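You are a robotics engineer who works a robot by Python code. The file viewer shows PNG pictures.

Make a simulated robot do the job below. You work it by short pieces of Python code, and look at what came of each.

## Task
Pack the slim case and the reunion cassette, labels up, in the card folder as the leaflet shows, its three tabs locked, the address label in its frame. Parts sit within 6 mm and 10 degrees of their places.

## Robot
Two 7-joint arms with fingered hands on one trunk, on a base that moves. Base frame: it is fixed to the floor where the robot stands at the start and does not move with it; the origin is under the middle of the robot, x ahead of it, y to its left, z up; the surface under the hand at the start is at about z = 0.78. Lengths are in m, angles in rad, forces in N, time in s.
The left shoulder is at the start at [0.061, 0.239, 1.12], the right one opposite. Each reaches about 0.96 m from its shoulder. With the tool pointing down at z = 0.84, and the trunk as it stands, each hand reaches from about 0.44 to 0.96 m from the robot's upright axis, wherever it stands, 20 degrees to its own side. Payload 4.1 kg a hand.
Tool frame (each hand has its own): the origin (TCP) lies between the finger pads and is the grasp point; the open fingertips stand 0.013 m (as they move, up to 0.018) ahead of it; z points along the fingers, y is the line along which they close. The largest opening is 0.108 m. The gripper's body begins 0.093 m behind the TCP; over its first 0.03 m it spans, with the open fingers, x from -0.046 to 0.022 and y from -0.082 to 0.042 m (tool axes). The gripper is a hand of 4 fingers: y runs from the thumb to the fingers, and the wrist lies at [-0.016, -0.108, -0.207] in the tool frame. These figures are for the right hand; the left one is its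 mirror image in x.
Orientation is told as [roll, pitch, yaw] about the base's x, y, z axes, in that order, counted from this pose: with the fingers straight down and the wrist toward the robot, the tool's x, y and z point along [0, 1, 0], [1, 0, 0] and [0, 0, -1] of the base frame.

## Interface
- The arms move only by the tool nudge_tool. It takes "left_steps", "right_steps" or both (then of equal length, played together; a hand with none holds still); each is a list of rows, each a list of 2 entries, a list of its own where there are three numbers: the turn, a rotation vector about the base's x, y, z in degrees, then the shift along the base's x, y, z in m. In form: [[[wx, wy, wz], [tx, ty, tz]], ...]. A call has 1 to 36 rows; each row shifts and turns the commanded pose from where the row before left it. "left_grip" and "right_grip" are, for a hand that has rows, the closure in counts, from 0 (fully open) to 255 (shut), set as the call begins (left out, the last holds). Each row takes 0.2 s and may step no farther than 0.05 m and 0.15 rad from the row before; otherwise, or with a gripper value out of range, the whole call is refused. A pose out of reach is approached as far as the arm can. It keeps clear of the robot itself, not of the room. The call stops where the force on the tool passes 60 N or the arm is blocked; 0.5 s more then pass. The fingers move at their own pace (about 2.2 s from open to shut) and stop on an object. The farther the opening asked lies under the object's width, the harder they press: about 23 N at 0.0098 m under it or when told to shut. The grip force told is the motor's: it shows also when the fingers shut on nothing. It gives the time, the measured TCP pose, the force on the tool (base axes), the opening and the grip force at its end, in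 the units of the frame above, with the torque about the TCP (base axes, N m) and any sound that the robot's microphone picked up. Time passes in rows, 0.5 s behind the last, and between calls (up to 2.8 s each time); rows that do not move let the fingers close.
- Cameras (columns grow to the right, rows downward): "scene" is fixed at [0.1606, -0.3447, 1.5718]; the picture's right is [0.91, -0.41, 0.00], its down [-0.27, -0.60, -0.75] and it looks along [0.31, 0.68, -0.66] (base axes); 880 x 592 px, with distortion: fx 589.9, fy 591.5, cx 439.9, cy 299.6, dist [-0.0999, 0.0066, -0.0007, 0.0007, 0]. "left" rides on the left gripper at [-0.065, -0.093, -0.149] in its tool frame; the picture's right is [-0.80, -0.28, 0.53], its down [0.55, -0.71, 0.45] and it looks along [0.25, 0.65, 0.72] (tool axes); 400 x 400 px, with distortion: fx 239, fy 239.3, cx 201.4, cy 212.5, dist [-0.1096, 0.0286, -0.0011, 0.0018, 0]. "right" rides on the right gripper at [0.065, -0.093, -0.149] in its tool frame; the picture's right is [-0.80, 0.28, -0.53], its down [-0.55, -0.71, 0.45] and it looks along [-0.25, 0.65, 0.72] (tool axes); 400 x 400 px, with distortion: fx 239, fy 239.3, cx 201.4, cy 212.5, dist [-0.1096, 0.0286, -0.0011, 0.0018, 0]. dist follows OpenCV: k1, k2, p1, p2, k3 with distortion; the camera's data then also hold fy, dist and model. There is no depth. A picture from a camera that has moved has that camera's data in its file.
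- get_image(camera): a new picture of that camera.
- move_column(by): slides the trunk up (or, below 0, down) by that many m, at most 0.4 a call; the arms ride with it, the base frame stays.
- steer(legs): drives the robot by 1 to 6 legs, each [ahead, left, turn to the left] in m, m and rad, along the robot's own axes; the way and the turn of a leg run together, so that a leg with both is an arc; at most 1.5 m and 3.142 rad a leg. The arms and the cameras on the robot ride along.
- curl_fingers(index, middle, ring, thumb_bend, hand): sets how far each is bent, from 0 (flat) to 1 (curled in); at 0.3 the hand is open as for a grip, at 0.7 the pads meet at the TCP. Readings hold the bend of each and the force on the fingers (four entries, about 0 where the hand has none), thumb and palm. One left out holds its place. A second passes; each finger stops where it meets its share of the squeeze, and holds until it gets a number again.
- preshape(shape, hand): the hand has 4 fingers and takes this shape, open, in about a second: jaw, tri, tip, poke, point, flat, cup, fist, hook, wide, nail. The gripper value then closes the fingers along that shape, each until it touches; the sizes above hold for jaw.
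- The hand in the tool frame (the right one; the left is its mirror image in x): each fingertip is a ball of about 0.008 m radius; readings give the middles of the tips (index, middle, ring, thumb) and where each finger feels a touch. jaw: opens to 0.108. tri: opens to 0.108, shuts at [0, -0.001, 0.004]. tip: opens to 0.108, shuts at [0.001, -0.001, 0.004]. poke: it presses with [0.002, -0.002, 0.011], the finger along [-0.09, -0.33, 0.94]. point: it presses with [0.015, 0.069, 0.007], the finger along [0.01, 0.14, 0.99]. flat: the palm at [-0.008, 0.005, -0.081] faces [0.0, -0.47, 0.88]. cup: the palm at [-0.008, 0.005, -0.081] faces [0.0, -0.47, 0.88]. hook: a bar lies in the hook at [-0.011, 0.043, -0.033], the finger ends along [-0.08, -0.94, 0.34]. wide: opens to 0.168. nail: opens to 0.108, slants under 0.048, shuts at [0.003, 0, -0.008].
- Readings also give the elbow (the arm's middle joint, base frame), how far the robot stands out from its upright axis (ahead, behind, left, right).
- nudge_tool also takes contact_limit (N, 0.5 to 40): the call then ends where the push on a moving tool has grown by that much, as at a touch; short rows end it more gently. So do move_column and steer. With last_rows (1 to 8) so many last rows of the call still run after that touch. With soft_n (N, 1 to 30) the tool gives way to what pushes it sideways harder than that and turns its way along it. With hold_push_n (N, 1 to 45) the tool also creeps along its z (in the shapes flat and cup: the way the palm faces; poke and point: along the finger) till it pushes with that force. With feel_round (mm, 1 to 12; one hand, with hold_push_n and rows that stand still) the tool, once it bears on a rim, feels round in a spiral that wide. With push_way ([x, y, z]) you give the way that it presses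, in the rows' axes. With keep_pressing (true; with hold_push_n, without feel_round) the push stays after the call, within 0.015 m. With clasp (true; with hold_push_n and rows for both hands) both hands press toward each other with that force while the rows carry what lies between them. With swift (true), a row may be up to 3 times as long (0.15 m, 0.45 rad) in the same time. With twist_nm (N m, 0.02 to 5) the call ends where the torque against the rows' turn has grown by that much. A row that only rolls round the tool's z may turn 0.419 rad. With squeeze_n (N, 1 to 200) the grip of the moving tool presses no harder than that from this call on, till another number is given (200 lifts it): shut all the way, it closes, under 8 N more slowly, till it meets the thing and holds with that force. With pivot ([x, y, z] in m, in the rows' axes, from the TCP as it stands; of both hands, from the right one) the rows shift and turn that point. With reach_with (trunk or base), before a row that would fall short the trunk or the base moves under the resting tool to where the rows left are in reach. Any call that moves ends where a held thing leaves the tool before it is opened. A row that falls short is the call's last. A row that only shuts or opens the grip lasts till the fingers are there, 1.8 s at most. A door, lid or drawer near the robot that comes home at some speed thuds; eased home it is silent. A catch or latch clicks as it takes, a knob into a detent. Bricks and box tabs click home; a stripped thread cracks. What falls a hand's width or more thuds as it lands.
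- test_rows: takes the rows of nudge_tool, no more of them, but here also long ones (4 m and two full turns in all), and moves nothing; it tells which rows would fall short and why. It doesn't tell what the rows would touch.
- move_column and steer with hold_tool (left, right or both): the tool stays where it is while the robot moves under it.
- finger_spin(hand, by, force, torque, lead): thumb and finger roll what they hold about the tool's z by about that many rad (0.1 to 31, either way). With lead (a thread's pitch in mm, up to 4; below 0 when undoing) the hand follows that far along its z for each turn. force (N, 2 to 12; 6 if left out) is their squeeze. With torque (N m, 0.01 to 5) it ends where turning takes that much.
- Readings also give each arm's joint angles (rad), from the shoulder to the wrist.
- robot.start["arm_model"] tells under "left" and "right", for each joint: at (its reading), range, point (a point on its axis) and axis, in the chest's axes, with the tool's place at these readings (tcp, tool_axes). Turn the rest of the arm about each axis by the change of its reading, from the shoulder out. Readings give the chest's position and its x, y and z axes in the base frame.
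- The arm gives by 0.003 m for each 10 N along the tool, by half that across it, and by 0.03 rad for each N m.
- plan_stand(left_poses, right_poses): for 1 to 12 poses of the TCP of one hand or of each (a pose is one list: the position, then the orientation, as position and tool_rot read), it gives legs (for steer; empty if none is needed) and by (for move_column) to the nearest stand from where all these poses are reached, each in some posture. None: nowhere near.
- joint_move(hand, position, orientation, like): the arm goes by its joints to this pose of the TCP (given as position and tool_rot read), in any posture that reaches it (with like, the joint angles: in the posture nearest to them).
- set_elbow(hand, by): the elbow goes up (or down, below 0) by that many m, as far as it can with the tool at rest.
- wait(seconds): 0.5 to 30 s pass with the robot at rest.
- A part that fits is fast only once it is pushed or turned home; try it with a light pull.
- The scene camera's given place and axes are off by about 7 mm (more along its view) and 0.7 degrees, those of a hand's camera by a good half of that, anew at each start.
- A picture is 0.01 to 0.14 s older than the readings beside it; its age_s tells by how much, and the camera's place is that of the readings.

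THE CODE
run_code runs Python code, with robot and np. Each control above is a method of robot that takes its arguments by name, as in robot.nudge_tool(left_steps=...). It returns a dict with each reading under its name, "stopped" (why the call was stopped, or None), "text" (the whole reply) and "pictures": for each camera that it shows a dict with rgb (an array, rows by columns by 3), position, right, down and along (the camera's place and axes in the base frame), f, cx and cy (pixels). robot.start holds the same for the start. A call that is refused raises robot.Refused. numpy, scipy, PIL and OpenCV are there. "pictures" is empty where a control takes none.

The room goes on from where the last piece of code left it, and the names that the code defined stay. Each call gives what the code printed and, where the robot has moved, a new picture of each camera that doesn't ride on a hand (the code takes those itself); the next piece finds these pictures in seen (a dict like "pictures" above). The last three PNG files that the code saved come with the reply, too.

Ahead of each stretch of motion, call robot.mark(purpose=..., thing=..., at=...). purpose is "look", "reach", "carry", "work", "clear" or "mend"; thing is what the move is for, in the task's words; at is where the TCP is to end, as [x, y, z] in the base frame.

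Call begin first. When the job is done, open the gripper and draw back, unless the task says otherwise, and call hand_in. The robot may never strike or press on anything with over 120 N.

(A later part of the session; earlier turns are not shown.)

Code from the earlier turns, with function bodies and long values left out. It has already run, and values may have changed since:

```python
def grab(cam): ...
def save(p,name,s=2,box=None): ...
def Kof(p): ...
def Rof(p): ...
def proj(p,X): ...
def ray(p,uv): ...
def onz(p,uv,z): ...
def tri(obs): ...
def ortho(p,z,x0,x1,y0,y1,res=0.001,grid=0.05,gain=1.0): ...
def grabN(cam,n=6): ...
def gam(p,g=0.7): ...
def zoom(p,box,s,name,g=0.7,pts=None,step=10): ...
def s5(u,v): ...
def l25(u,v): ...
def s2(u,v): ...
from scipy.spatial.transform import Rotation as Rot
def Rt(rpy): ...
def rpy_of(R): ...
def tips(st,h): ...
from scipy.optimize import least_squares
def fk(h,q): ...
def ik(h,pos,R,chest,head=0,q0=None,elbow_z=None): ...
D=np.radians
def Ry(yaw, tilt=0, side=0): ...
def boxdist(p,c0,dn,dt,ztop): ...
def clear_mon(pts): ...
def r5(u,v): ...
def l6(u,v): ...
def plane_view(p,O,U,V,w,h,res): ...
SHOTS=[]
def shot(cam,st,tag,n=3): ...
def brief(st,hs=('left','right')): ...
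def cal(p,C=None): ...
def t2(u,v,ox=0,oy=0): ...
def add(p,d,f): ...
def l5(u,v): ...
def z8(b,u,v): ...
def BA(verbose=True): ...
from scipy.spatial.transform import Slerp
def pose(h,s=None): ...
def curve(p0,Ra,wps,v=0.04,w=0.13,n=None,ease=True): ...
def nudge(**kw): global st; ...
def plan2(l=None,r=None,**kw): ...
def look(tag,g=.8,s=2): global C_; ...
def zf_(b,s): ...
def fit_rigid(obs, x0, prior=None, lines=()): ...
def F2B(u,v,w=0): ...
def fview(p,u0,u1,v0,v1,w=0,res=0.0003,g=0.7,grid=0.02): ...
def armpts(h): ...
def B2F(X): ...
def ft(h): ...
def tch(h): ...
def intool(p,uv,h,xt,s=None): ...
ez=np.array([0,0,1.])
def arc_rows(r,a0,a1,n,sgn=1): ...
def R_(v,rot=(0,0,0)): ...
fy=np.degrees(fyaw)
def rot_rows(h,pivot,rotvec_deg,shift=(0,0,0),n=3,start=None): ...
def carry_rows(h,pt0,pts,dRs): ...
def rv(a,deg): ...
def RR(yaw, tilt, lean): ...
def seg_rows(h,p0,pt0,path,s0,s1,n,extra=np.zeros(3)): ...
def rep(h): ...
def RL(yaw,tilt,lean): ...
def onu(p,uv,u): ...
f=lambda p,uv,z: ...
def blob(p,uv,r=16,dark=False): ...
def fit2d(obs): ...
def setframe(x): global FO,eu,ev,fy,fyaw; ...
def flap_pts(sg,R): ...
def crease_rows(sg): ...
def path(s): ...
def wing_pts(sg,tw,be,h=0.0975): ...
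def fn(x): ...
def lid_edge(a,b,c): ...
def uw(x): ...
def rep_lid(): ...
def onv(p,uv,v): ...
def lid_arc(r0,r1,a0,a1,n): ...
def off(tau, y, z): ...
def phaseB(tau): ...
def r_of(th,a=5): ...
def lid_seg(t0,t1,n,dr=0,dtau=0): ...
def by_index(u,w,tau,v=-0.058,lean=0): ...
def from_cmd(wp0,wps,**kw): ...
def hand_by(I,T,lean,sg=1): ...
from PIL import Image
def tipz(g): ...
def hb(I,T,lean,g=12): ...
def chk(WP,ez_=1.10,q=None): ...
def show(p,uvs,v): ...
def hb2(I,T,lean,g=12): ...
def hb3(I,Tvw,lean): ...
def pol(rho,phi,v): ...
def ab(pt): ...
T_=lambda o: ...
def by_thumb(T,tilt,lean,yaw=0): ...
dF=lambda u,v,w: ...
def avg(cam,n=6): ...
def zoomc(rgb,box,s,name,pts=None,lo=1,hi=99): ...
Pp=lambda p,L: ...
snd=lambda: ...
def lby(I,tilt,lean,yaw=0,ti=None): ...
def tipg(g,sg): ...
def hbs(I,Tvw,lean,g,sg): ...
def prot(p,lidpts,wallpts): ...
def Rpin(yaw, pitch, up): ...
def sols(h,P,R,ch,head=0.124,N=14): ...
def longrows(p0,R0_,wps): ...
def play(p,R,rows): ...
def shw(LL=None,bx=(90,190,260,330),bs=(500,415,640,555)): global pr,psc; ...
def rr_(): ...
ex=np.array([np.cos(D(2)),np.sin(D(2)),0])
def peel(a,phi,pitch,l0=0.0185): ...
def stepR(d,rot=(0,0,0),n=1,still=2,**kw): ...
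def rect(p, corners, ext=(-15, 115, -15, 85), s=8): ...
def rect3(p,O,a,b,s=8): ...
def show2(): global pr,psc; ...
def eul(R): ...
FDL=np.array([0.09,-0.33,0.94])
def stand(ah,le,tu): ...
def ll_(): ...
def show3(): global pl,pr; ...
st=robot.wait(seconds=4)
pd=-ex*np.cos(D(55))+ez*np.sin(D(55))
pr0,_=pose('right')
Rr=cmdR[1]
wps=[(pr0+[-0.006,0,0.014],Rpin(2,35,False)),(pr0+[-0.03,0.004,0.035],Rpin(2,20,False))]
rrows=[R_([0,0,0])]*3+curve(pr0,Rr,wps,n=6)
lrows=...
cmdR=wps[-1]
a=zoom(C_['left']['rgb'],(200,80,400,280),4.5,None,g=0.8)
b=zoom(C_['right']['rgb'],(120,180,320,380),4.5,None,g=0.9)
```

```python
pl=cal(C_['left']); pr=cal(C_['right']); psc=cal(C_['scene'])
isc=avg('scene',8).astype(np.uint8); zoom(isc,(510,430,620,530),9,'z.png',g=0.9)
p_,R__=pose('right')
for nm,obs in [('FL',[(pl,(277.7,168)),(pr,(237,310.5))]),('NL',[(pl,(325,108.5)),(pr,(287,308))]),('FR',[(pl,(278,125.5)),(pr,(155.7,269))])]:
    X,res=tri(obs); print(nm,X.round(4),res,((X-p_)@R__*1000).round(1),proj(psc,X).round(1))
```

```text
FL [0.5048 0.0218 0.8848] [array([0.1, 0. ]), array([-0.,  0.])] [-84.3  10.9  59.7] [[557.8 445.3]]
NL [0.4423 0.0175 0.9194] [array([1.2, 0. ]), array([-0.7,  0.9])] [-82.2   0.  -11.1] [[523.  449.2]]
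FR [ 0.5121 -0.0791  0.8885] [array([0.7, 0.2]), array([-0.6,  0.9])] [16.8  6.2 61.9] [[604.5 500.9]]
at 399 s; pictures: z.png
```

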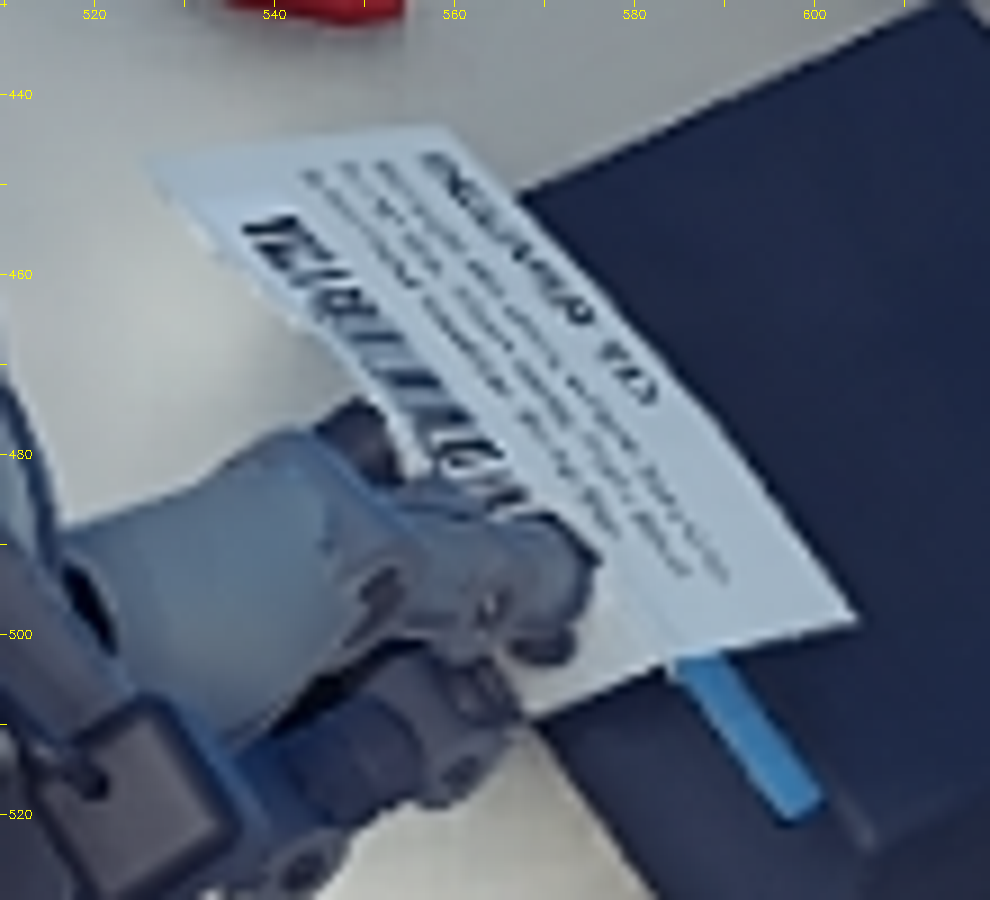

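```python
PC=F2B(0.0009,-0.001,0.0365); py=fy+1.3
def setP(c,yaw):
    global PC,py,pu,pv
    PC=np.array(c); py=yaw; pu=np.array([np.cos(D(py)),np.sin(D(py)),0]); pv=np.cross(ez,pu)
setP(PC,py)
P2B=lambda u,v,w=0:PC+(u*pu+v*pv+w*ez)/1000
B2P=lambda X:np.round(np.c_[(np.atleast_2d(X)-PC)@pu,(np.atleast_2d(X)-PC)@pv,(np.atleast_2d(X)-PC)@ez]*1000,1)
PT=np.array([0,0.0007,0.0033])
def layR(u,h,pitch,v=-33.7,yaw=0,roll=0):
    R=rv(pu,roll).as_matrix()@Rpin(py+yaw,pitch,False); return P2B(u,v,h)-R@PT,R
LT=np.array([-0.0015,0.0053,0.0046])
def prsL(u,v,h,yaw=-65,tilt=-22,lean=0):
    R=rv(pv,lean).as_matrix()@Ry(py+yaw,tilt); return P2B(u,v,h+7.5)-R@LT,R
# sphere models (tool frame, right hand)
SR=[((0,-5,3),8),((0,-26,-14),10),((0,-40,-35),11),((0,-50,-56),14),((3,-55,-80),20),((0,-55,-108),27),((9,6,4),7),((-10,6,4),7),((-28,1,0),7),((-28,16,-11),8),((-28,34,-32),9),((-30,28,-75),18),((5,28,-75),18),((-25,-10,-105),26),((-12,-55,-145),35),((-16,-108,-207),52),((65,-93,-149),24)]
SL=[((-1.5,5,5),7),((-5,14,-14),9),((-8,24,-36),10),((-7,-1,-42),9),((-8,-24,-48),11),((-6,-45,-65),15),((-3,-52,-90),22),((0,-55,-110),27),((10,8,-35),12),((28,8,-40),12),((30,28,-72),18),((-7,28,-72),18),((25,-10,-105),26),((12,-55,-145),35),((16,-108,-207),52),((-65,-93,-149),24)]
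def gap(Lp,Rp_):
    A=[(Lp[0]+Lp[1]@np.array(c)/1000,r) for c,r in SL]; B=[(Rp_[0]+Rp_[1]@np.array(c)/1000,r) for c,r in SR]
    g=[(np.linalg.norm(a-b)*1000-ra-rb,i,j) for i,(a,ra) in enumerate(A) for j,(b,rb) in enumerate(B)]
    m=min(g); return round(m[0]),m[1],m[2]
for v_,yaw,tilt,lean in [(9,-65,-22,0),(9,-65,-30,10),(25,-65,-25,0),(25,-65,-25,10),(25,-80,-25,5),(30,-50,-25,0)]:
    print(v_,yaw,tilt,lean,gap(prsL(25,v_,0,yaw,tilt,lean),layR(-19.5,17,50)),gap(prsL(25,v_,35,yaw,tilt,lean),layR(-14,31,25)))
qr=np.array(st['right_joint angles']); ql=np.array(st['left_joint angles'])
for le in (0.16,0.2,0.24):
    ch,hd=stand(0,le,0); print(le,ch.round(3))
    for P,R in (layR(-14,45,25),layR(-19.5,17,50)):
        q,e,er,pts=ik('right',P,R,ch,hd,[1.28,-0.02,-1.76,1.73,0.72,-1.49,-1.02],elbow_z=1.15); print('  R',q.round(2),round(e,4),pts[3].round(2),pts[5].round(2))
    for a in ((25,25,0,-65,-25,5),(-24,-33,0,-65,-25,5),(25,30,0,-50,-25,0)):
        q,e,er,pts=ik('left',*prsL(*a),ch,hd,[0.5,1.1,-0.93,2.07,1.0,-0.5,0.6],elbow_z=1.14); print('  L',q.round(2),round(e,4),pts[3].round(2),pts[5].round(2),round(clear_mon(pts),3))
```

```text
9 -65 -22 0 (28, 11, 3) (32, 0, 8)
9 -65 -30 10 (34, 1, 8) (32, 0, 8)
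25 -65 -25 0 (37, 1, 8) (39, 0, 8)
25 -65 -25 10 (40, 1, 8) (39, 0, 8)
25 -80 -25 5 (39, 1, 8) (39, 0, 8)
30 -50 -25 0 (40, 1, 8) (42, 0, 8)
0.16 [-0.102  0.303  1.248]
  R [ 1.35  0.07 -1.78  1.85  0.74 -1.49 -0.97] 0.0 [0.36 0.21 1.15] [0.22 0.51 1.05]
  R [ 1.33  0.11 -1.6   1.71  1.19 -1.35 -1.3 ] 0.0 [0.36 0.19 1.15] [0.31 0.52 1.07]
  L [ 0.52  1.22 -1.03  1.99  1.86 -0.28 -0.76] 0.0 [0.04 0.9  1.14] [0.31 0.75 0.98] 0.125
  L [ 0.54  1.19 -1.34  2.03  0.2  -0.01  0.77] 0.0 [0.04 0.89 1.12] [0.27 0.69 0.98] 0.137
  L [ 0.27  1.16 -1.01  1.88 -0.38 -0.02  1.29] 0.0001 [-0.01  0.89  1.09] [0.25 0.72 0.97] 0.134
0.2 [-0.107  0.342  1.248]
  R [ 1.33  0.17 -1.8   1.96  0.69 -1.5  -0.96] 0.0 [0.36 0.21 1.15] [0.22 0.51 1.05]
  R [ 1.31  0.21 -1.61  1.82  1.16 -1.36 -1.28] 0.0 [0.37 0.2  1.15] [0.31 0.52 1.07]
  L [ 0.63  1.19 -1.25  2.04  1.36 -0.13 -0.27] 0.0 [0.06 0.93 1.14] [0.31 0.75 0.98] 0.111
  L [ 0.58  1.11 -1.38  1.96 -0.28 -0.02  1.26] 0.0001 [0.06 0.92 1.1 ] [0.27 0.69 0.98] 0.113
  L [ 0.44  1.15 -1.11  1.8  -1.26 -0.01  2.27] 0.0002 [0.03 0.93 1.1 ] [0.25 0.72 0.97] 0.108
0.24 [-0.112  0.382  1.248]
  R [ 1.31  0.27 -1.82  2.06  0.64 -1.51 -0.95] 0.0 [0.37 0.21 1.15] [0.22 0.51 1.05]
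  R [ 1.28  0.31 -1.62  1.93  1.13 -1.36 -1.28] 0.0 [0.37 0.2  1.15] [0.31 0.52 1.07]
  L [ 0.67  1.12 -1.41  1.94  0.32 -0.01  0.73] 0.0 [0.08 0.96 1.12] [0.31 0.75 0.98] 0.09
  L [ 0.7   1.04 -1.45  1.86 -0.88 -0.02  1.93] 0.0001 [0.1  0.94 1.1 ] [0.27 0.69 0.98] 0.096
  L [ 0.74  1.13 -1.52  1.85 -1.1  -0.26  2.25] 0.0 [0.09 0.96 1.14] [0.25 0.72 0.97] 0.102
at 399 s; pictures: none, as the robot has not moved
```

```python
ch,hd=stand(0,0.17,0)
for yaw in (-50,-65,-85):
  for tilt,lean in ((0,0),(-10,0),(-10,12),(0,10)):
    out=[]
    for a in ((25,20,0),(-24,-33,0),(-24,33,0),(25,-33,0)):
        q,e,er,pts=ik('left',*prsL(*a,yaw,tilt,lean),ch,hd,[0.5,1.1,-0.93,2.07,1.0,-0.5,0.6],elbow_z=1.1); out.append(round(q[5],2))
    R=prsL(25,20,0,yaw,tilt,lean)[1]
    print(yaw,tilt,lean,out,'finger',round(np.degrees(np.arccos(-(R@FDL)[2]/np.linalg.norm(FDL)))),gap(prsL(25,12,0,yaw,tilt,lean),layR(-19.5,17,50)),round(clear_mon(pts),3))
```

```text
-50 0 0 [np.float64(-0.78), np.float64(-0.84), np.float64(-0.79), np.float64(-0.81)] finger 20 (11, 15, 14) 0.128
-50 -10 0 [np.float64(-0.53), np.float64(-0.61), np.float64(-0.54), np.float64(-0.57)] finger 11 (26, 11, 2) 0.131
-50 -10 12 [np.float64(-0.7), np.float64(-0.69), np.float64(-0.7), np.float64(-0.69)] finger 17 (28, 15, 14) 0.128
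-50 0 10 [np.float64(-0.9), np.float64(-0.9), np.float64(-0.9), np.float64(-0.89)] finger 26 (12, 15, 14) 0.13
-65 0 0 [np.float64(-0.79), np.float64(-0.78), np.float64(-0.79), np.float64(-0.77)] finger 20 (21, 11, 2) 0.128
-65 -10 0 [np.float64(-0.57), np.float64(-0.52), np.float64(-0.56), np.float64(-0.53)] finger 11 (24, 11, 3) 0.13
-65 -10 12 [np.float64(-0.75), np.float64(-0.66), np.float64(-0.74), np.float64(-0.69)] finger 15 (34, 2, 1) 0.128
-65 0 10 [np.float64(-0.92), np.float64(-0.87), np.float64(-0.91), np.float64(-0.89)] finger 24 (31, 2, 1) 0.131
-85 0 0 [np.float64(-0.92), np.float64(-0.84), np.float64(-0.91), np.float64(-0.87)] finger 20 (14, 11, 2) 0.131
-85 -10 0 [np.float64(-0.8), np.float64(-0.67), np.float64(-0.78), np.float64(-0.72)] finger 11 (22, 11, 3) 0.128
-85 -10 12 [np.float64(-0.97), np.float64(-0.82), np.float64(-0.94), np.float64(-0.89)] finger 12 (32, 2, 1) 0.132
-85 0 10 [np.float64(-1.06), np.float64(-0.95), np.float64(-1.03), np.float64(-1.0)] finger 21 (25, 11, 2) 0.14
at 399 s; pictures: none, as the robot has not moved
```

```python
LO=(-65,-12,10)
robot.mark(purpose='carry',thing='address label',at=layR(-19.5,17,50)[0].tolist())
st=robot.steer(legs=[[0.0,0.17,0.0]]); rr_(); print(st['robot x, y, heading'],st['left_position'])
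Hr=layR(-14,53,25,roll=2.5); Hl=prsL(35,72,38,*LO)
pr0,Rr0=pose('right'); pl0,Rl0=pose('left')
lw=[((pl0+Hl[0])/2+[0,0,0.012],None),Hl]; lw[0]=(lw[0][0],Slerp([0,1],Rot.from_matrix([Rl0,Hl[1]]))(0.5).as_matrix())
rw=[(np.array([0.41,0.31,0.915]),Slerp([0,1],Rot.from_matrix([Rr0,Hr[1]]))(0.5).as_matrix()),(Hr[0]+pv*-0.04+ez*0.02,Hr[1]),Hr]
rows=plan2(l=lw,r=rw,v=0.036,w=0.12)
print(len(rows['right_steps']),robot.test_rows(**rows)['text'])
print([gap(a,b)[0] for a,b in zip(play(pl0,Rl0,rows['left_steps']),play(pr0,Rr0,rows['right_steps']))])
```

```text
400.8 None [0.4346, 0.1055, 0.9162] ff [9.0, 5.3, 0.1, 0.1, 14.8, 0.1] F None [-1.0, -0.5, 0.1] tips [[0.0072, 0.0062, 0.004], [-0.0113, 0.0057, 0.0042], [-0.0285, 0.0009, -0.0001], [0.001, -0.0051, 0.0025]] touch [[0.0083, 0.0009, 0.0032], [-0.01, -0.0005, 0.0027], None, [0.0014, 0.001, 0.003]] []
[-0.1059, 0.3124, 0.123] [0.5174, 0.3171, 0.911]
14 every row is in reach
left fingertips at the last pose, as now bent (base frame): [[0.39, 0.635, 0.865], [0.4, 0.657, 0.915], [0.412, 0.672, 0.921], [0.388, 0.646, 0.912]]
right fingertips at the last pose, as now bent (base frame): [[0.366, 0.512, 0.867], [0.362, 0.529, 0.867], [0.358, 0.546, 0.874], [0.368, 0.517, 0.878]]
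[171, 162, 152, 143, 134, 125, 116, 108, 100, 93, 86, 80, 77, 75]
at 401 s; pictures: scene
```

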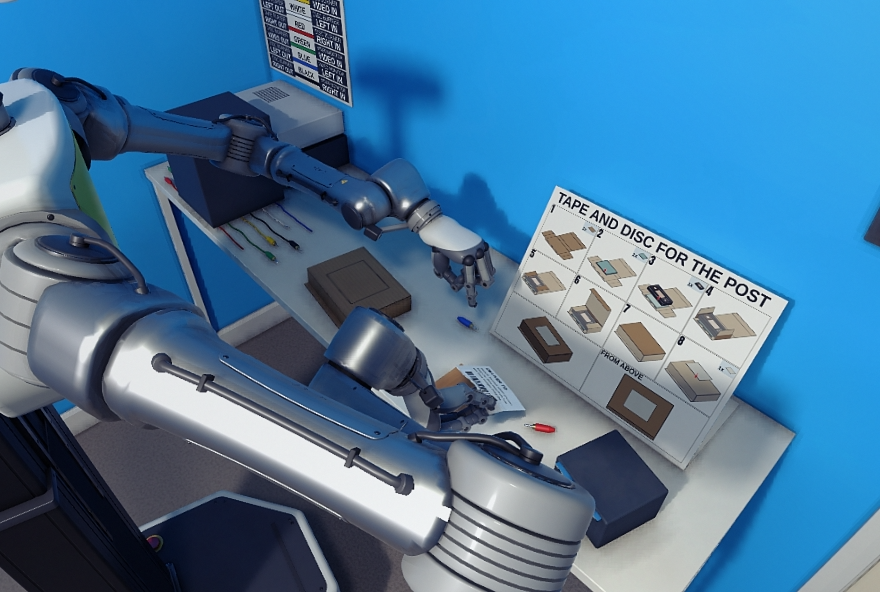

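```python
nudge(**rows); rr_(); ll_(); cmdR=Hr; cmdL=Hl
print(B2P(pose('right')[0]+pose('right')[1]@PT),B2P(tips(st,'left')[0]),st['right_joint angles'],st['left_joint angles'],clear_mon(armpts('left')))
look('hoverlabel'); pl=cal(C_['left']); pr=cal(C_['right']); psc=cal(C_['scene'])
FRM=np.array([P2B(42.7,54.5),P2B(42.7,-54.5),P2B(-42.7,-54.5),P2B(-42.7,54.5)])
LAB=np.array([[-84.3,10.9,59.7],[16.8,6.2,61.9],[17.5,0,-8],[-82.2,0,-11.1]])/1000
p_,R__=pose('right'); LW=p_+LAB@R__.T; print(B2P(LW))
il=avg('left',6).astype(np.uint8); ir=avg('right',6).astype(np.uint8)
zoom(il,(180,130,400,350),5,'zl.png',g=0.75,pts=np.r_[proj(pl,FRM),proj(pl,LW)]); zoom(ir,(110,170,330,390),5,'zr.png',g=0.75,pts=np.r_[proj(pr,FRM),proj(pr,LW)])
```

```text
404.9 None [0.3638, 0.5188, 0.8741] ff [9.1, 5.5, 0.1, 0.0, 15.1, 0.0] F None [0.4, -0.9, -0.1] tips [[0.0072, 0.0062, 0.004], [-0.0098, 0.0053, 0.0037], [-0.0285, 0.0009, -0.0001], [0.001, -0.0051, 0.0025]] touch [[0.0074, 0.0009, 0.0033], [-0.0101, -0.0008, 0.0035], None, [0.0008, 0.0016, 0.0025]] []
L [0.3923, 0.6404, 0.8665] tip [0.3896 0.6384 0.8639] F None [0.5, -0.6, 0.3] [0.1, 0.0, 0.0, 0.0, 0.1, 0.0] None
[[-13.8 -32.8  52.6]] [[31.9 79.5 44.4]] [1.206, 0.131, -1.679, 1.922, 0.611, -1.592, -1.059] [0.73, 1.306, -1.121, 2.021, 1.712, -0.531, -0.41] 0.1641544805439146
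[[ 33.1  52.8  23. ]
 [ 37.1 -48.4  22.3]
 [-23.7 -50.5  57.3]
 [-26.6  49.1  62.5]]
at 405 s; pictures: scene, hands.png, zl.png, zr.png
```

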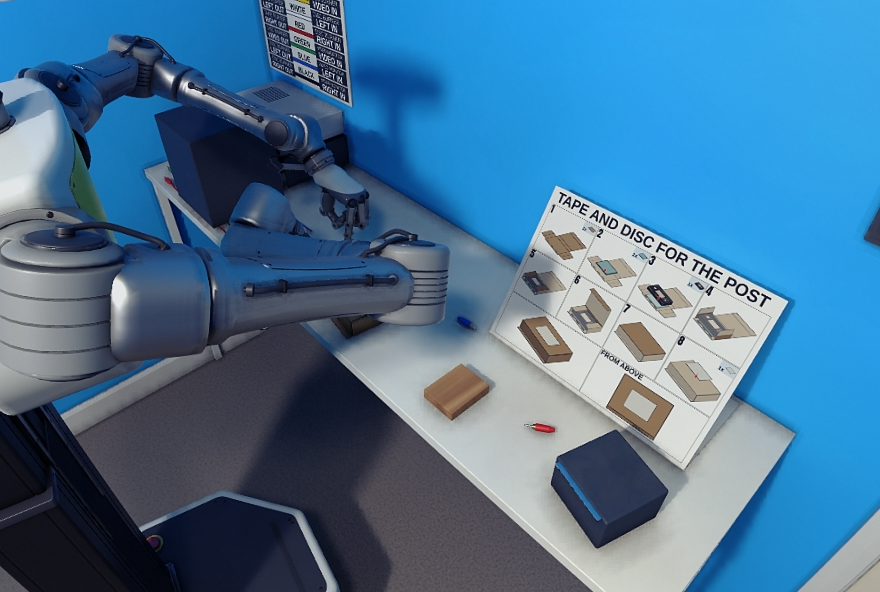

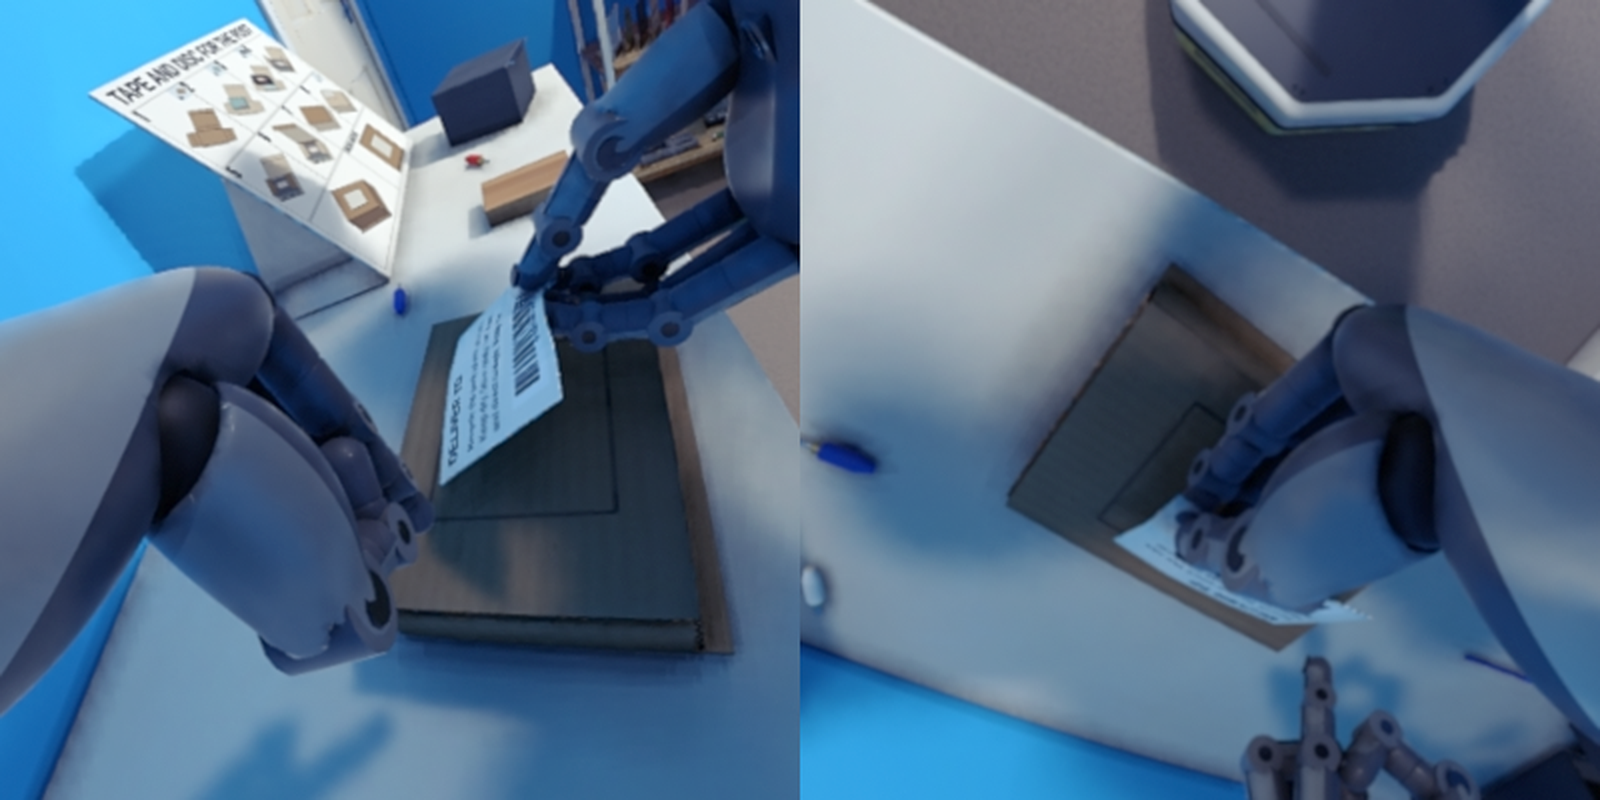

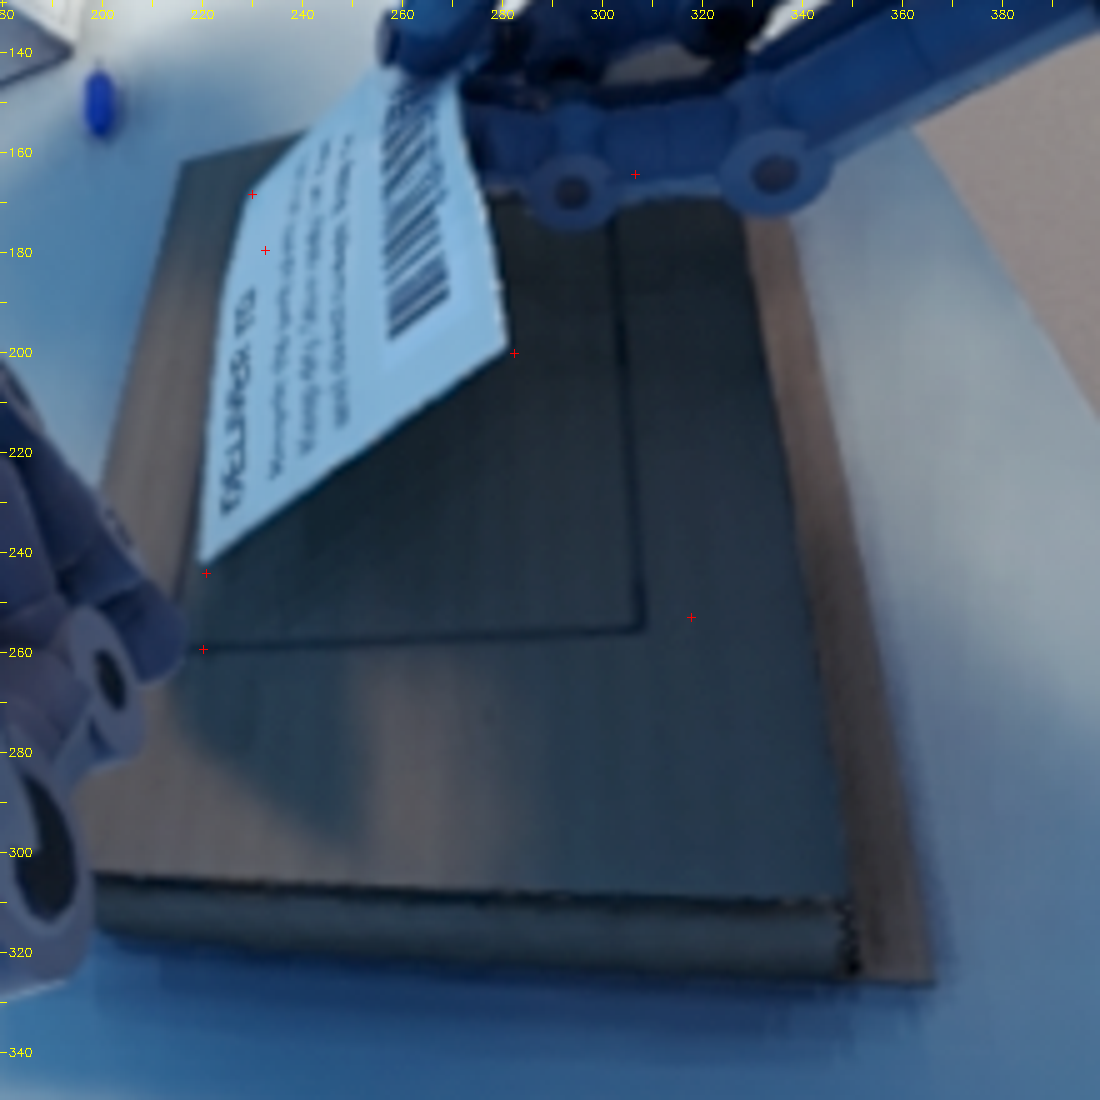

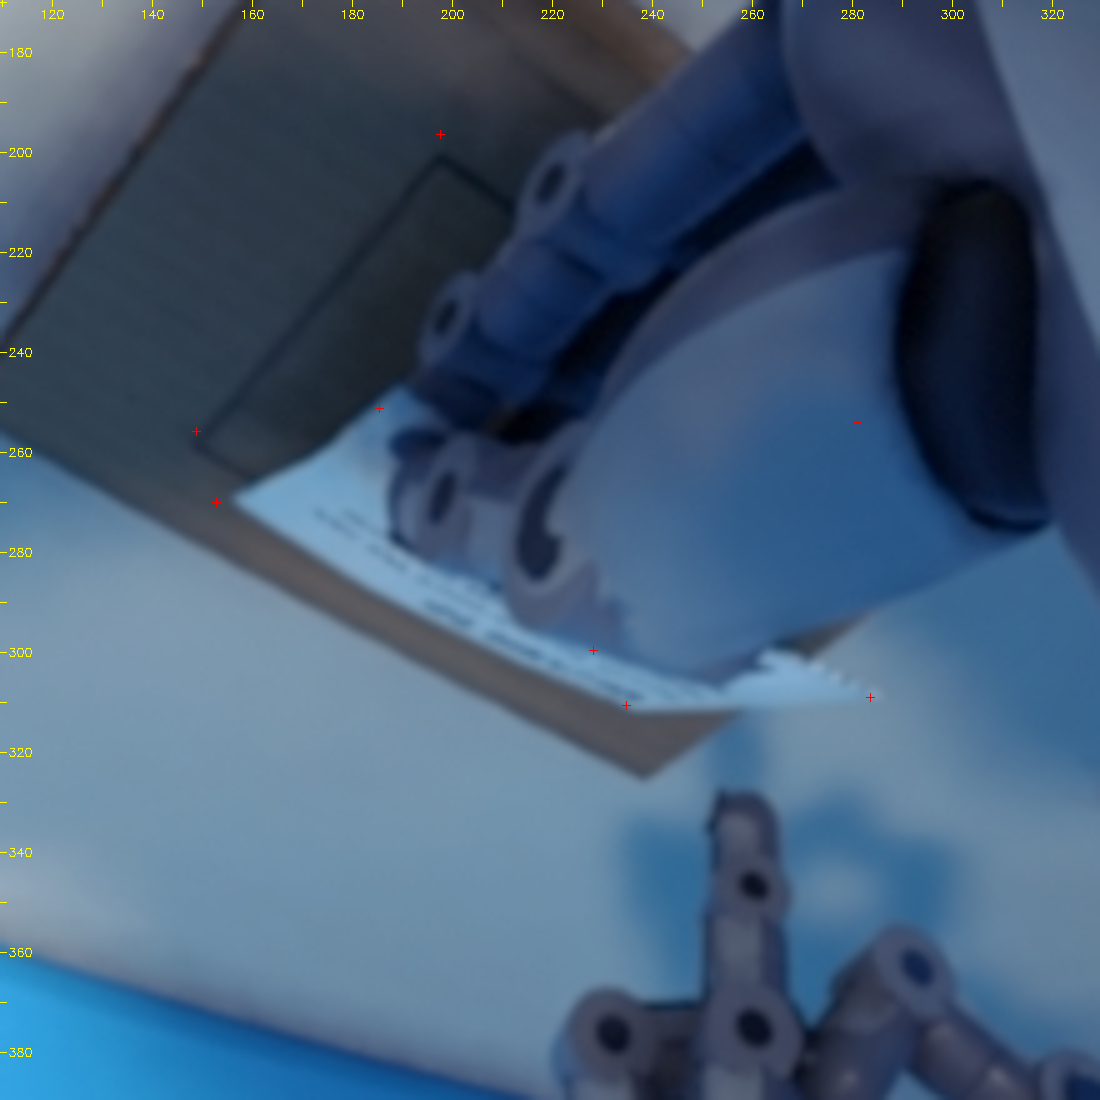

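```python
zl=PC[2]
print('L frame NL',B2P(onz(pl,[(307.8,255.5),(301.8,175),(218,259.5),(215.5,246)],zl)))
print('R frame NR,FR',B2P(onz(pr,[(197.7,200.7),(147.8,259.5)],zl)))
for nm,obs in [('lidFR',[(pl,(215.5,161.8)),(pr,(103.3,251.5))]),('labFL',[(pl,(219.3,243.5)),(pr,(235.5,312))]),('labNL',[(pl,(281.7,199.5)),(pr,(287,309))]),('labFR',[(pl,(229,168.5)),(pr,(156,269.3))])]:
    X,res=tri(obs); print(nm,B2P(X),res,((X-p_)@R__*1000).round(1))
print('lidFL r',B2P(onz(pr,[(238.5,325.7)],zl)),'lidNL l',B2P(onz(pl,[(348,310)],zl)))
X=tips(st,'left')[0]; print('left tip in right cam',proj(pr,X),' right thumb in left cam',proj(pl,tips(st,'right')[3]))
# the same frame corners as seen just after the release
for k,uv in (('releasedleft',[(255.3,240),(321.5,195.3),(394,240.7),(331,307)]),('releasedright',[(84.5,203),(151.5,246),(82,313),(19,248.5)])):
    s=[x for x in SHOTS if x['tag']+x['cam']==k][-1]; print(k,B2P(onz(cal(s),uv,zl)).tolist())
```

```text
L frame NL [[-34.9  56.1   0. ]
 [-36.6 -39.4   0. ]
 [ 45.1  54.5   0. ]
 [ 50.2  39.    0. ]]
R frame NR,FR [[-39.3 -51.8   0. ]
 [ 47.5 -52.8   0. ]]
lidFR [[ 70.  -95.9   0.6]] [array([1.4, 0.7]), array([-1.3,  1.6])] [ 65.2  10.4 100.1]
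labFL [[33.2 53.4 24.9]] [array([0.5, 0.2]), array([-0.2,  0.3])] [-85.    9.2  59.1]
labNL [[-27.7  50.3  63.8]] [array([2. , 0.5]), array([-1.1,  1.1])] [-83.4  -0.6 -12.6]
labFR [[ 36.2 -46.4  22.8]] [array([1.3, 0.6]), array([-1.1,  1.4])] [14.8  6.3 60.9]
lidFL r [[72.5 97.8  0. ]] lidNL l [[-58.1 100.    0. ]]
left tip in right cam [[256.74398464 336.17387033]]  right thumb in left cam [[264.54328989 138.504145  ]]
releasedleft [[47.8, 55.6, 0.0], [46.5, -51.6, 0.0], [-38.4, -52.3, 0.0], [-36.3, 55.8, 0.0]]
releasedright [[49.3, 55.5, 0.0], [48.7, -53.7, 0.0], [-37.0, -52.6, 0.0], [-34.7, 56.0, 0.0]]
at 405 s; pictures: none, as the robot has not moved
```

```python
setP(P2B(5.6,1.7),py-0.9)
FRM=np.array([P2B(42.7,54.5),P2B(42.7,-54.5),P2B(-42.7,-54.5),P2B(-42.7,54.5)])
LAB=np.array([[-85,9.2,59.1],[14.8,6.3,60.9],[16.5,0,-10],[-83.4,-0.6,-12.6]])/1000
YW=-1.5
T0=layR(-13.7,33,25,v=-34,yaw=YW,roll=1.8); print(B2P(T0[0]+LAB@T0[1].T))
# rows are relative to the commanded pose: keep its small offset from the measured one
offR=cmdR[0]-pose('right')[0]; offL=cmdL[0]-pose('left')[0]; print(offR.round(4),offL.round(4),np.degrees(Rot.from_matrix(pose('right')[1]@cmdR[1].T).as_rotvec()).round(2))
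L0=prsL(33,58,26,*LO)
rr=curve(pose('right')[0],cmdR[1],[T0],n=4); lr=curve(pose('left')[0],cmdL[1],[L0],n=4)
nudge(left_steps=lr,right_steps=rr); rr_(); cmdR=T0; cmdL=L0
def showP(tag,bl=(180,130,400,350),br=(110,170,330,390)):
    global pl,pr,il,ir
    look(tag); pl=cal(C_['left']); pr=cal(C_['right'])
    il=avg('left',6).astype(np.uint8); ir=avg('right',6).astype(np.uint8)
    TG=np.array([P2B(35.2,50),P2B(35.2,-50),P2B(-35.2,-50),P2B(-35.2,50)])
    zoom(il,bl,5,'zl.png',g=0.7,pts=np.r_[proj(pl,FRM),proj(pl,TG)]); zoom(ir,br,5,'zr.png',g=0.7,pts=np.r_[proj(pr,FRM),proj(pr,TG)])
p_,R__=pose('right'); print(B2P(p_+R__@PT),B2P(p_+LAB@R__.T),B2P(tips(st,'left')[0]))
showP('pretouch')
```

```text
[[ 35.5  50.7   4.4]
 [ 35.7 -49.2   3.1]
 [-25.9 -50.4  38.7]
 [-25.4  49.4  43.5]]
[-0.     -0.0009  0.0004] [-0.     -0.0028  0.0021] [-0.17 -0.22  0.01]
406.1 None [0.3688, 0.5213, 0.8538] ff [9.1, 5.6, 0.1, 0.0, 15.0, 0.0] F None [-0.3, 0.6, 0.3] tips [[0.0072, 0.0062, 0.004], [-0.0098, 0.0053, 0.0037], [-0.0285, 0.0009, -0.0001], [0.001, -0.0051, 0.0025]] touch [[0.0082, 0.0014, 0.0029], [-0.0097, -0.0004, 0.0032], None, [0.0005, 0.0011, 0.0023]] []
[[-13.5 -33.3  32.3]] [[ 35.6  51.5   4. ]
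 [ 36.  -48.3   2.3]
 [-25.7 -49.8  37.9]
 [-25.3  50.   43.1]] [[28.3 59.4 34.5]]
at 406 s; pictures: scene, hands.png, zl.png, zr.png
```

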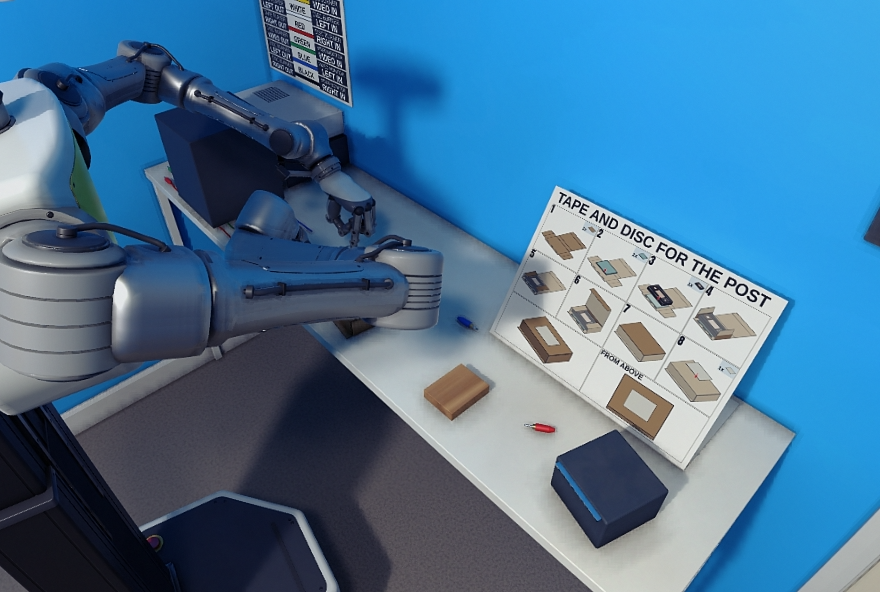

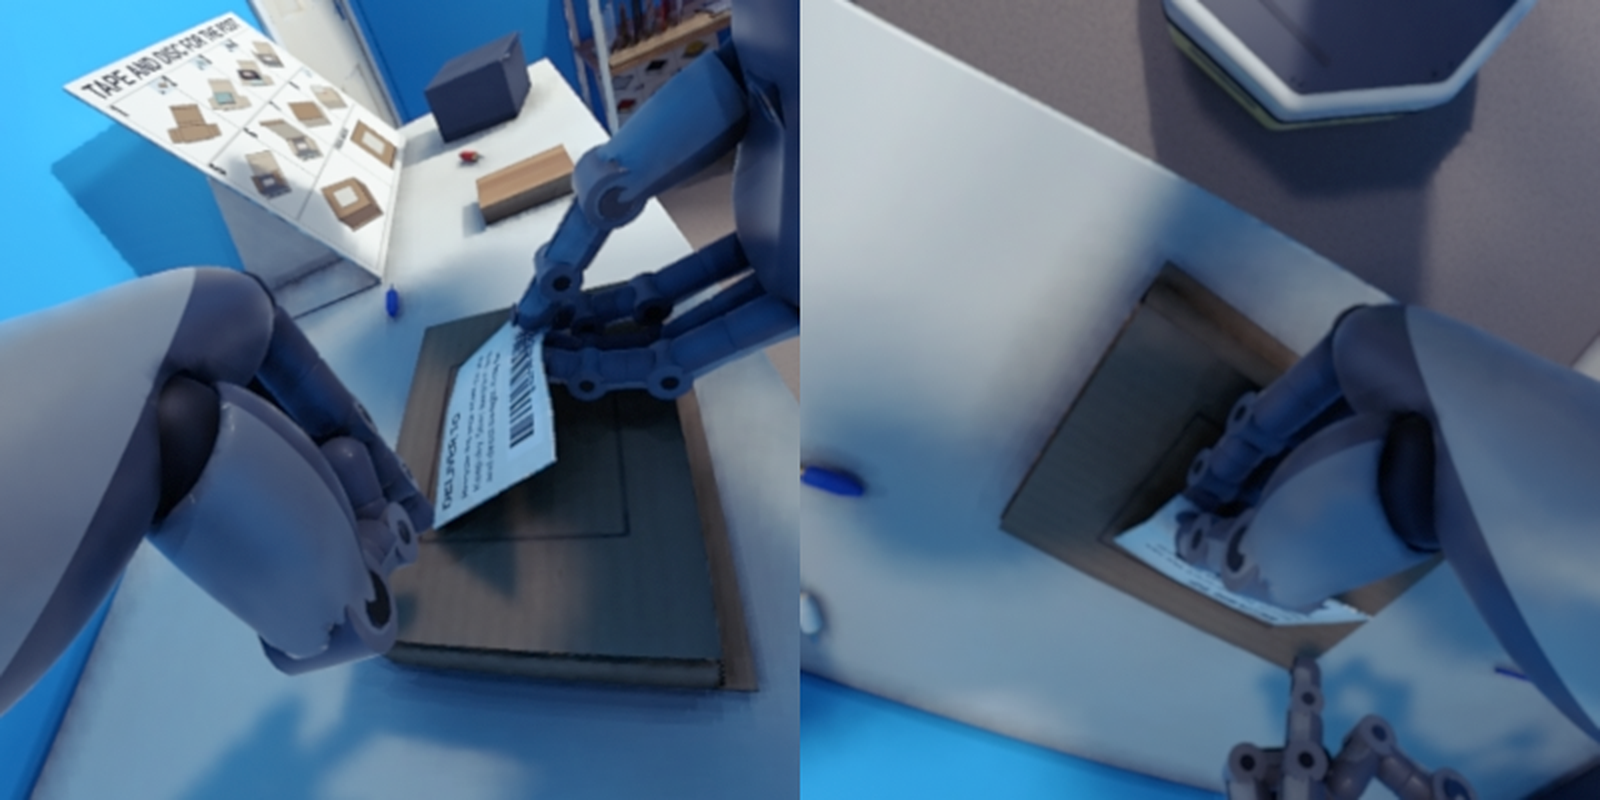

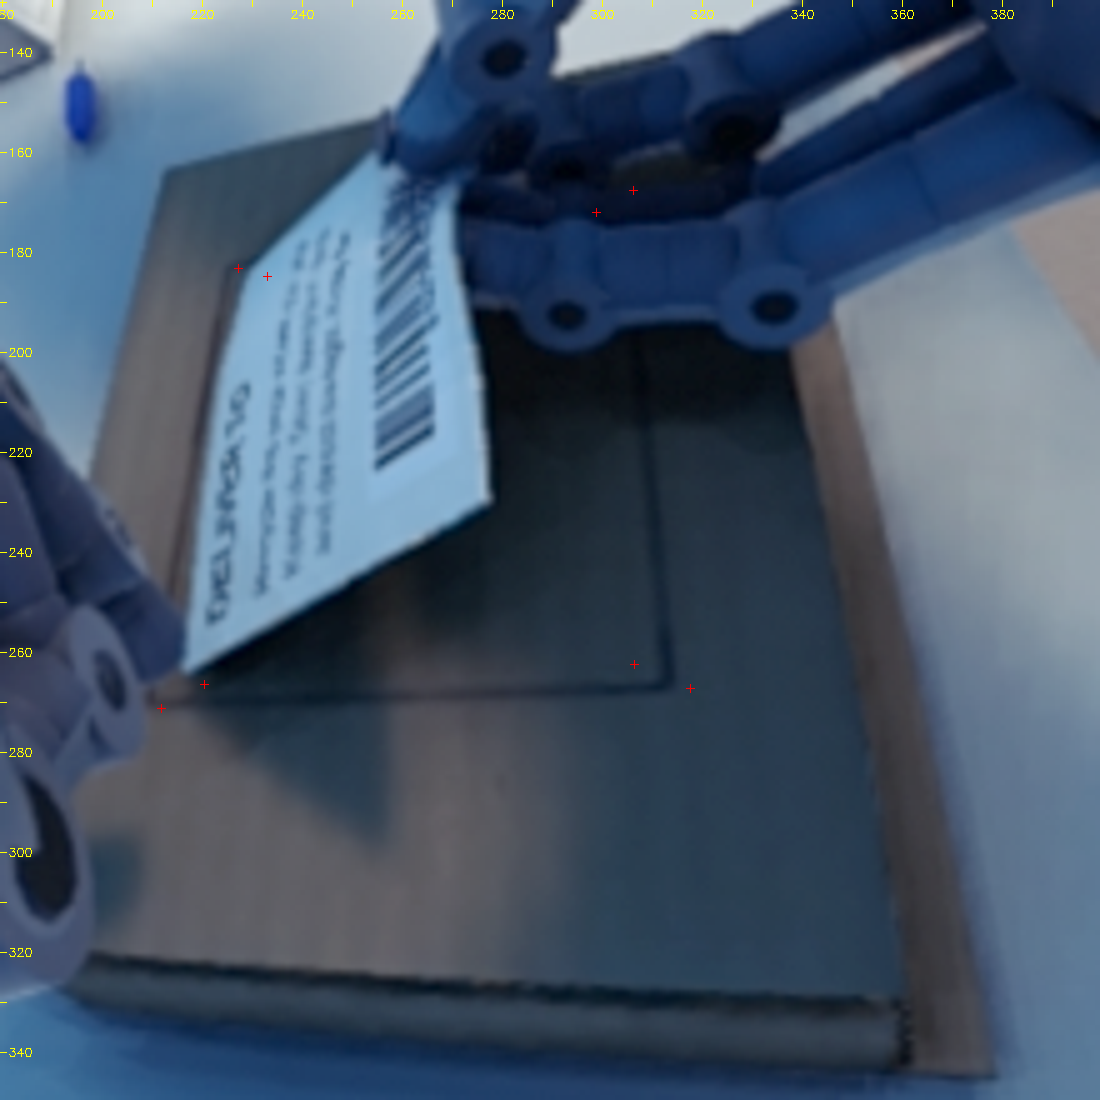

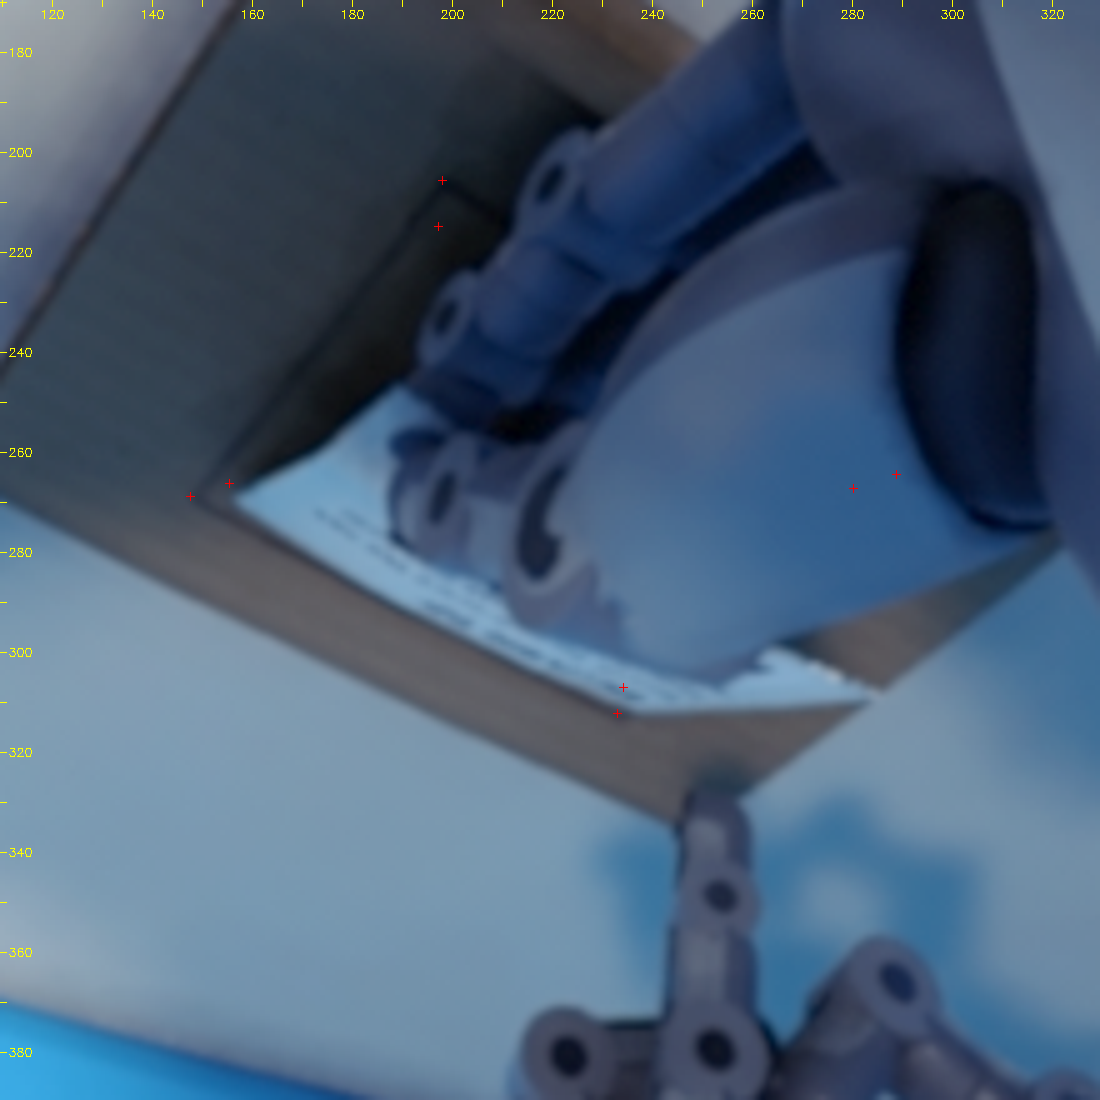

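```python
def reg(p,pairs):
    def mk(x):
        q=dict(p); R=Rot.from_rotvec(x[:3]).as_matrix(); 
        q['position']=p['position']+x[3:]; q['right'],q['down'],q['along']=R@p['right'],R@p['down'],R@p['along']; return q
    def fn(x): return np.r_[np.concatenate([proj(mk(x),X)[0]-np.array(uv) for X,uv in pairs])/0.5,x[:3]/0.006,x[3:]/0.002]
    s=least_squares(fn,np.zeros(6),x_scale=[.005]*3+[.002]*3); return mk(s.x),(s.fun[:-6]*0.5).round(1)
ql_,r1=reg(pl,[(FRM[3],(313.7,266.7)),(FRM[0],(209,270.7)),(FRM[1],(225,183))])
qr_,r2=reg(pr,[(FRM[2],(198.2,206)),(FRM[1],(148,269.3)),(FRM[0],(234.5,313.5))])
print(r1,r2)
for nm,a,b in [('FL',(216.3,264.7),(236,312.3)),('FR',(228.7,184.7),(156,269.3)),('NL',(278,230.3),(287,309))]:
    X,res=tri([(ql_,a),(qr_,b)]); print(nm,B2P(X),res)
```

```text
[ 0.1  0.  -0.  -0.  -0.   0. ] [ 0.3 -0.   0.   0.3 -0.4 -0.3]
FL [[35.2 50.9  4.5]] [array([-0.9, -0.4]), array([ 0.5, -0.6])]
FR [[ 36.7 -48.8   1.4]] [array([0.1, 0.1]), array([-0.1,  0.1])]
NL [[-25.4  49.5  43.3]] [array([0.1, 0. ]), array([-0.,  0.])]
at 406 s; pictures: none, as the robot has not moved
```

```python
wps=[layR(-14.3,29,26,v=-34.0,yaw=-2.0,roll=1.2),layR(-17.2,22.5,40,v=-33.8,yaw=-1.9,roll=0.5),layR(-17.2,16.3,54,v=-33.7,yaw=-1.8,roll=0)]
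rr=curve(pose('right')[0],cmdR[1],wps,v=0.004,w=0.085); n=len(rr)
L1=prsL(23,12,9,*LO)
lr=curve(pose('left')[0],cmdL[1],[prsL(25,25,20,*LO),L1],n=n)
print(n,robot.test_rows(left_steps=lr,right_steps=rr)['text'][:60],[gap(a,b)[0] for a,b in zip(play(pose('left')[0],cmdL[1],lr),play(pose('right')[0],cmdR[1],rr))])
nudge(left_steps=lr,right_steps=rr); rr_(); ll_(); cmdR=wps[-1]; cmdL=L1
p_,R__=pose('right'); print(B2P(p_+R__@PT),B2P(tips(st,'right')),B2P(tips(st,'left')[0]))
showP('laid',bl=(170,130,390,350),br=(110,190,330,410))
```

```text
8 every row is in reach
left fingertips at the last pose, as n [58, 53, 48, 43, 39, 35, 31, 27]
408.2 None [0.3661, 0.5203, 0.8397] ff [9.1, 5.4, 0.0, 0.1, 15.1, 0.0] F None [0.3, 0.4, 0.2] tips [[0.0072, 0.0062, 0.004], [-0.0098, 0.0053, 0.0037], [-0.0285, 0.0009, -0.0001], [0.001, -0.0051, 0.0025]] touch [[0.0079, 0.0006, 0.0027], [-0.0098, 0.0002, 0.0033], None, [0.0014, 0.0008, 0.0023]] []
L [0.3985, 0.5797, 0.8394] tip [0.3958 0.5777 0.8368] F None [-0.9, -0.2, 0.0] [0.0, 0.0, 0.0, 0.0, 0.0, 0.0] None
[[-17.6 -33.9  17.1]] [[-21.9 -41.   13.3]
 [-20.8 -24.   14.1]
 [-18.9  -5.3  19.7]
 [-13.5 -35.   21.2]] [[20.4 17.4 17.3]]
at 408 s; pictures: scene, hands.png, zl.png, zr.png
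```

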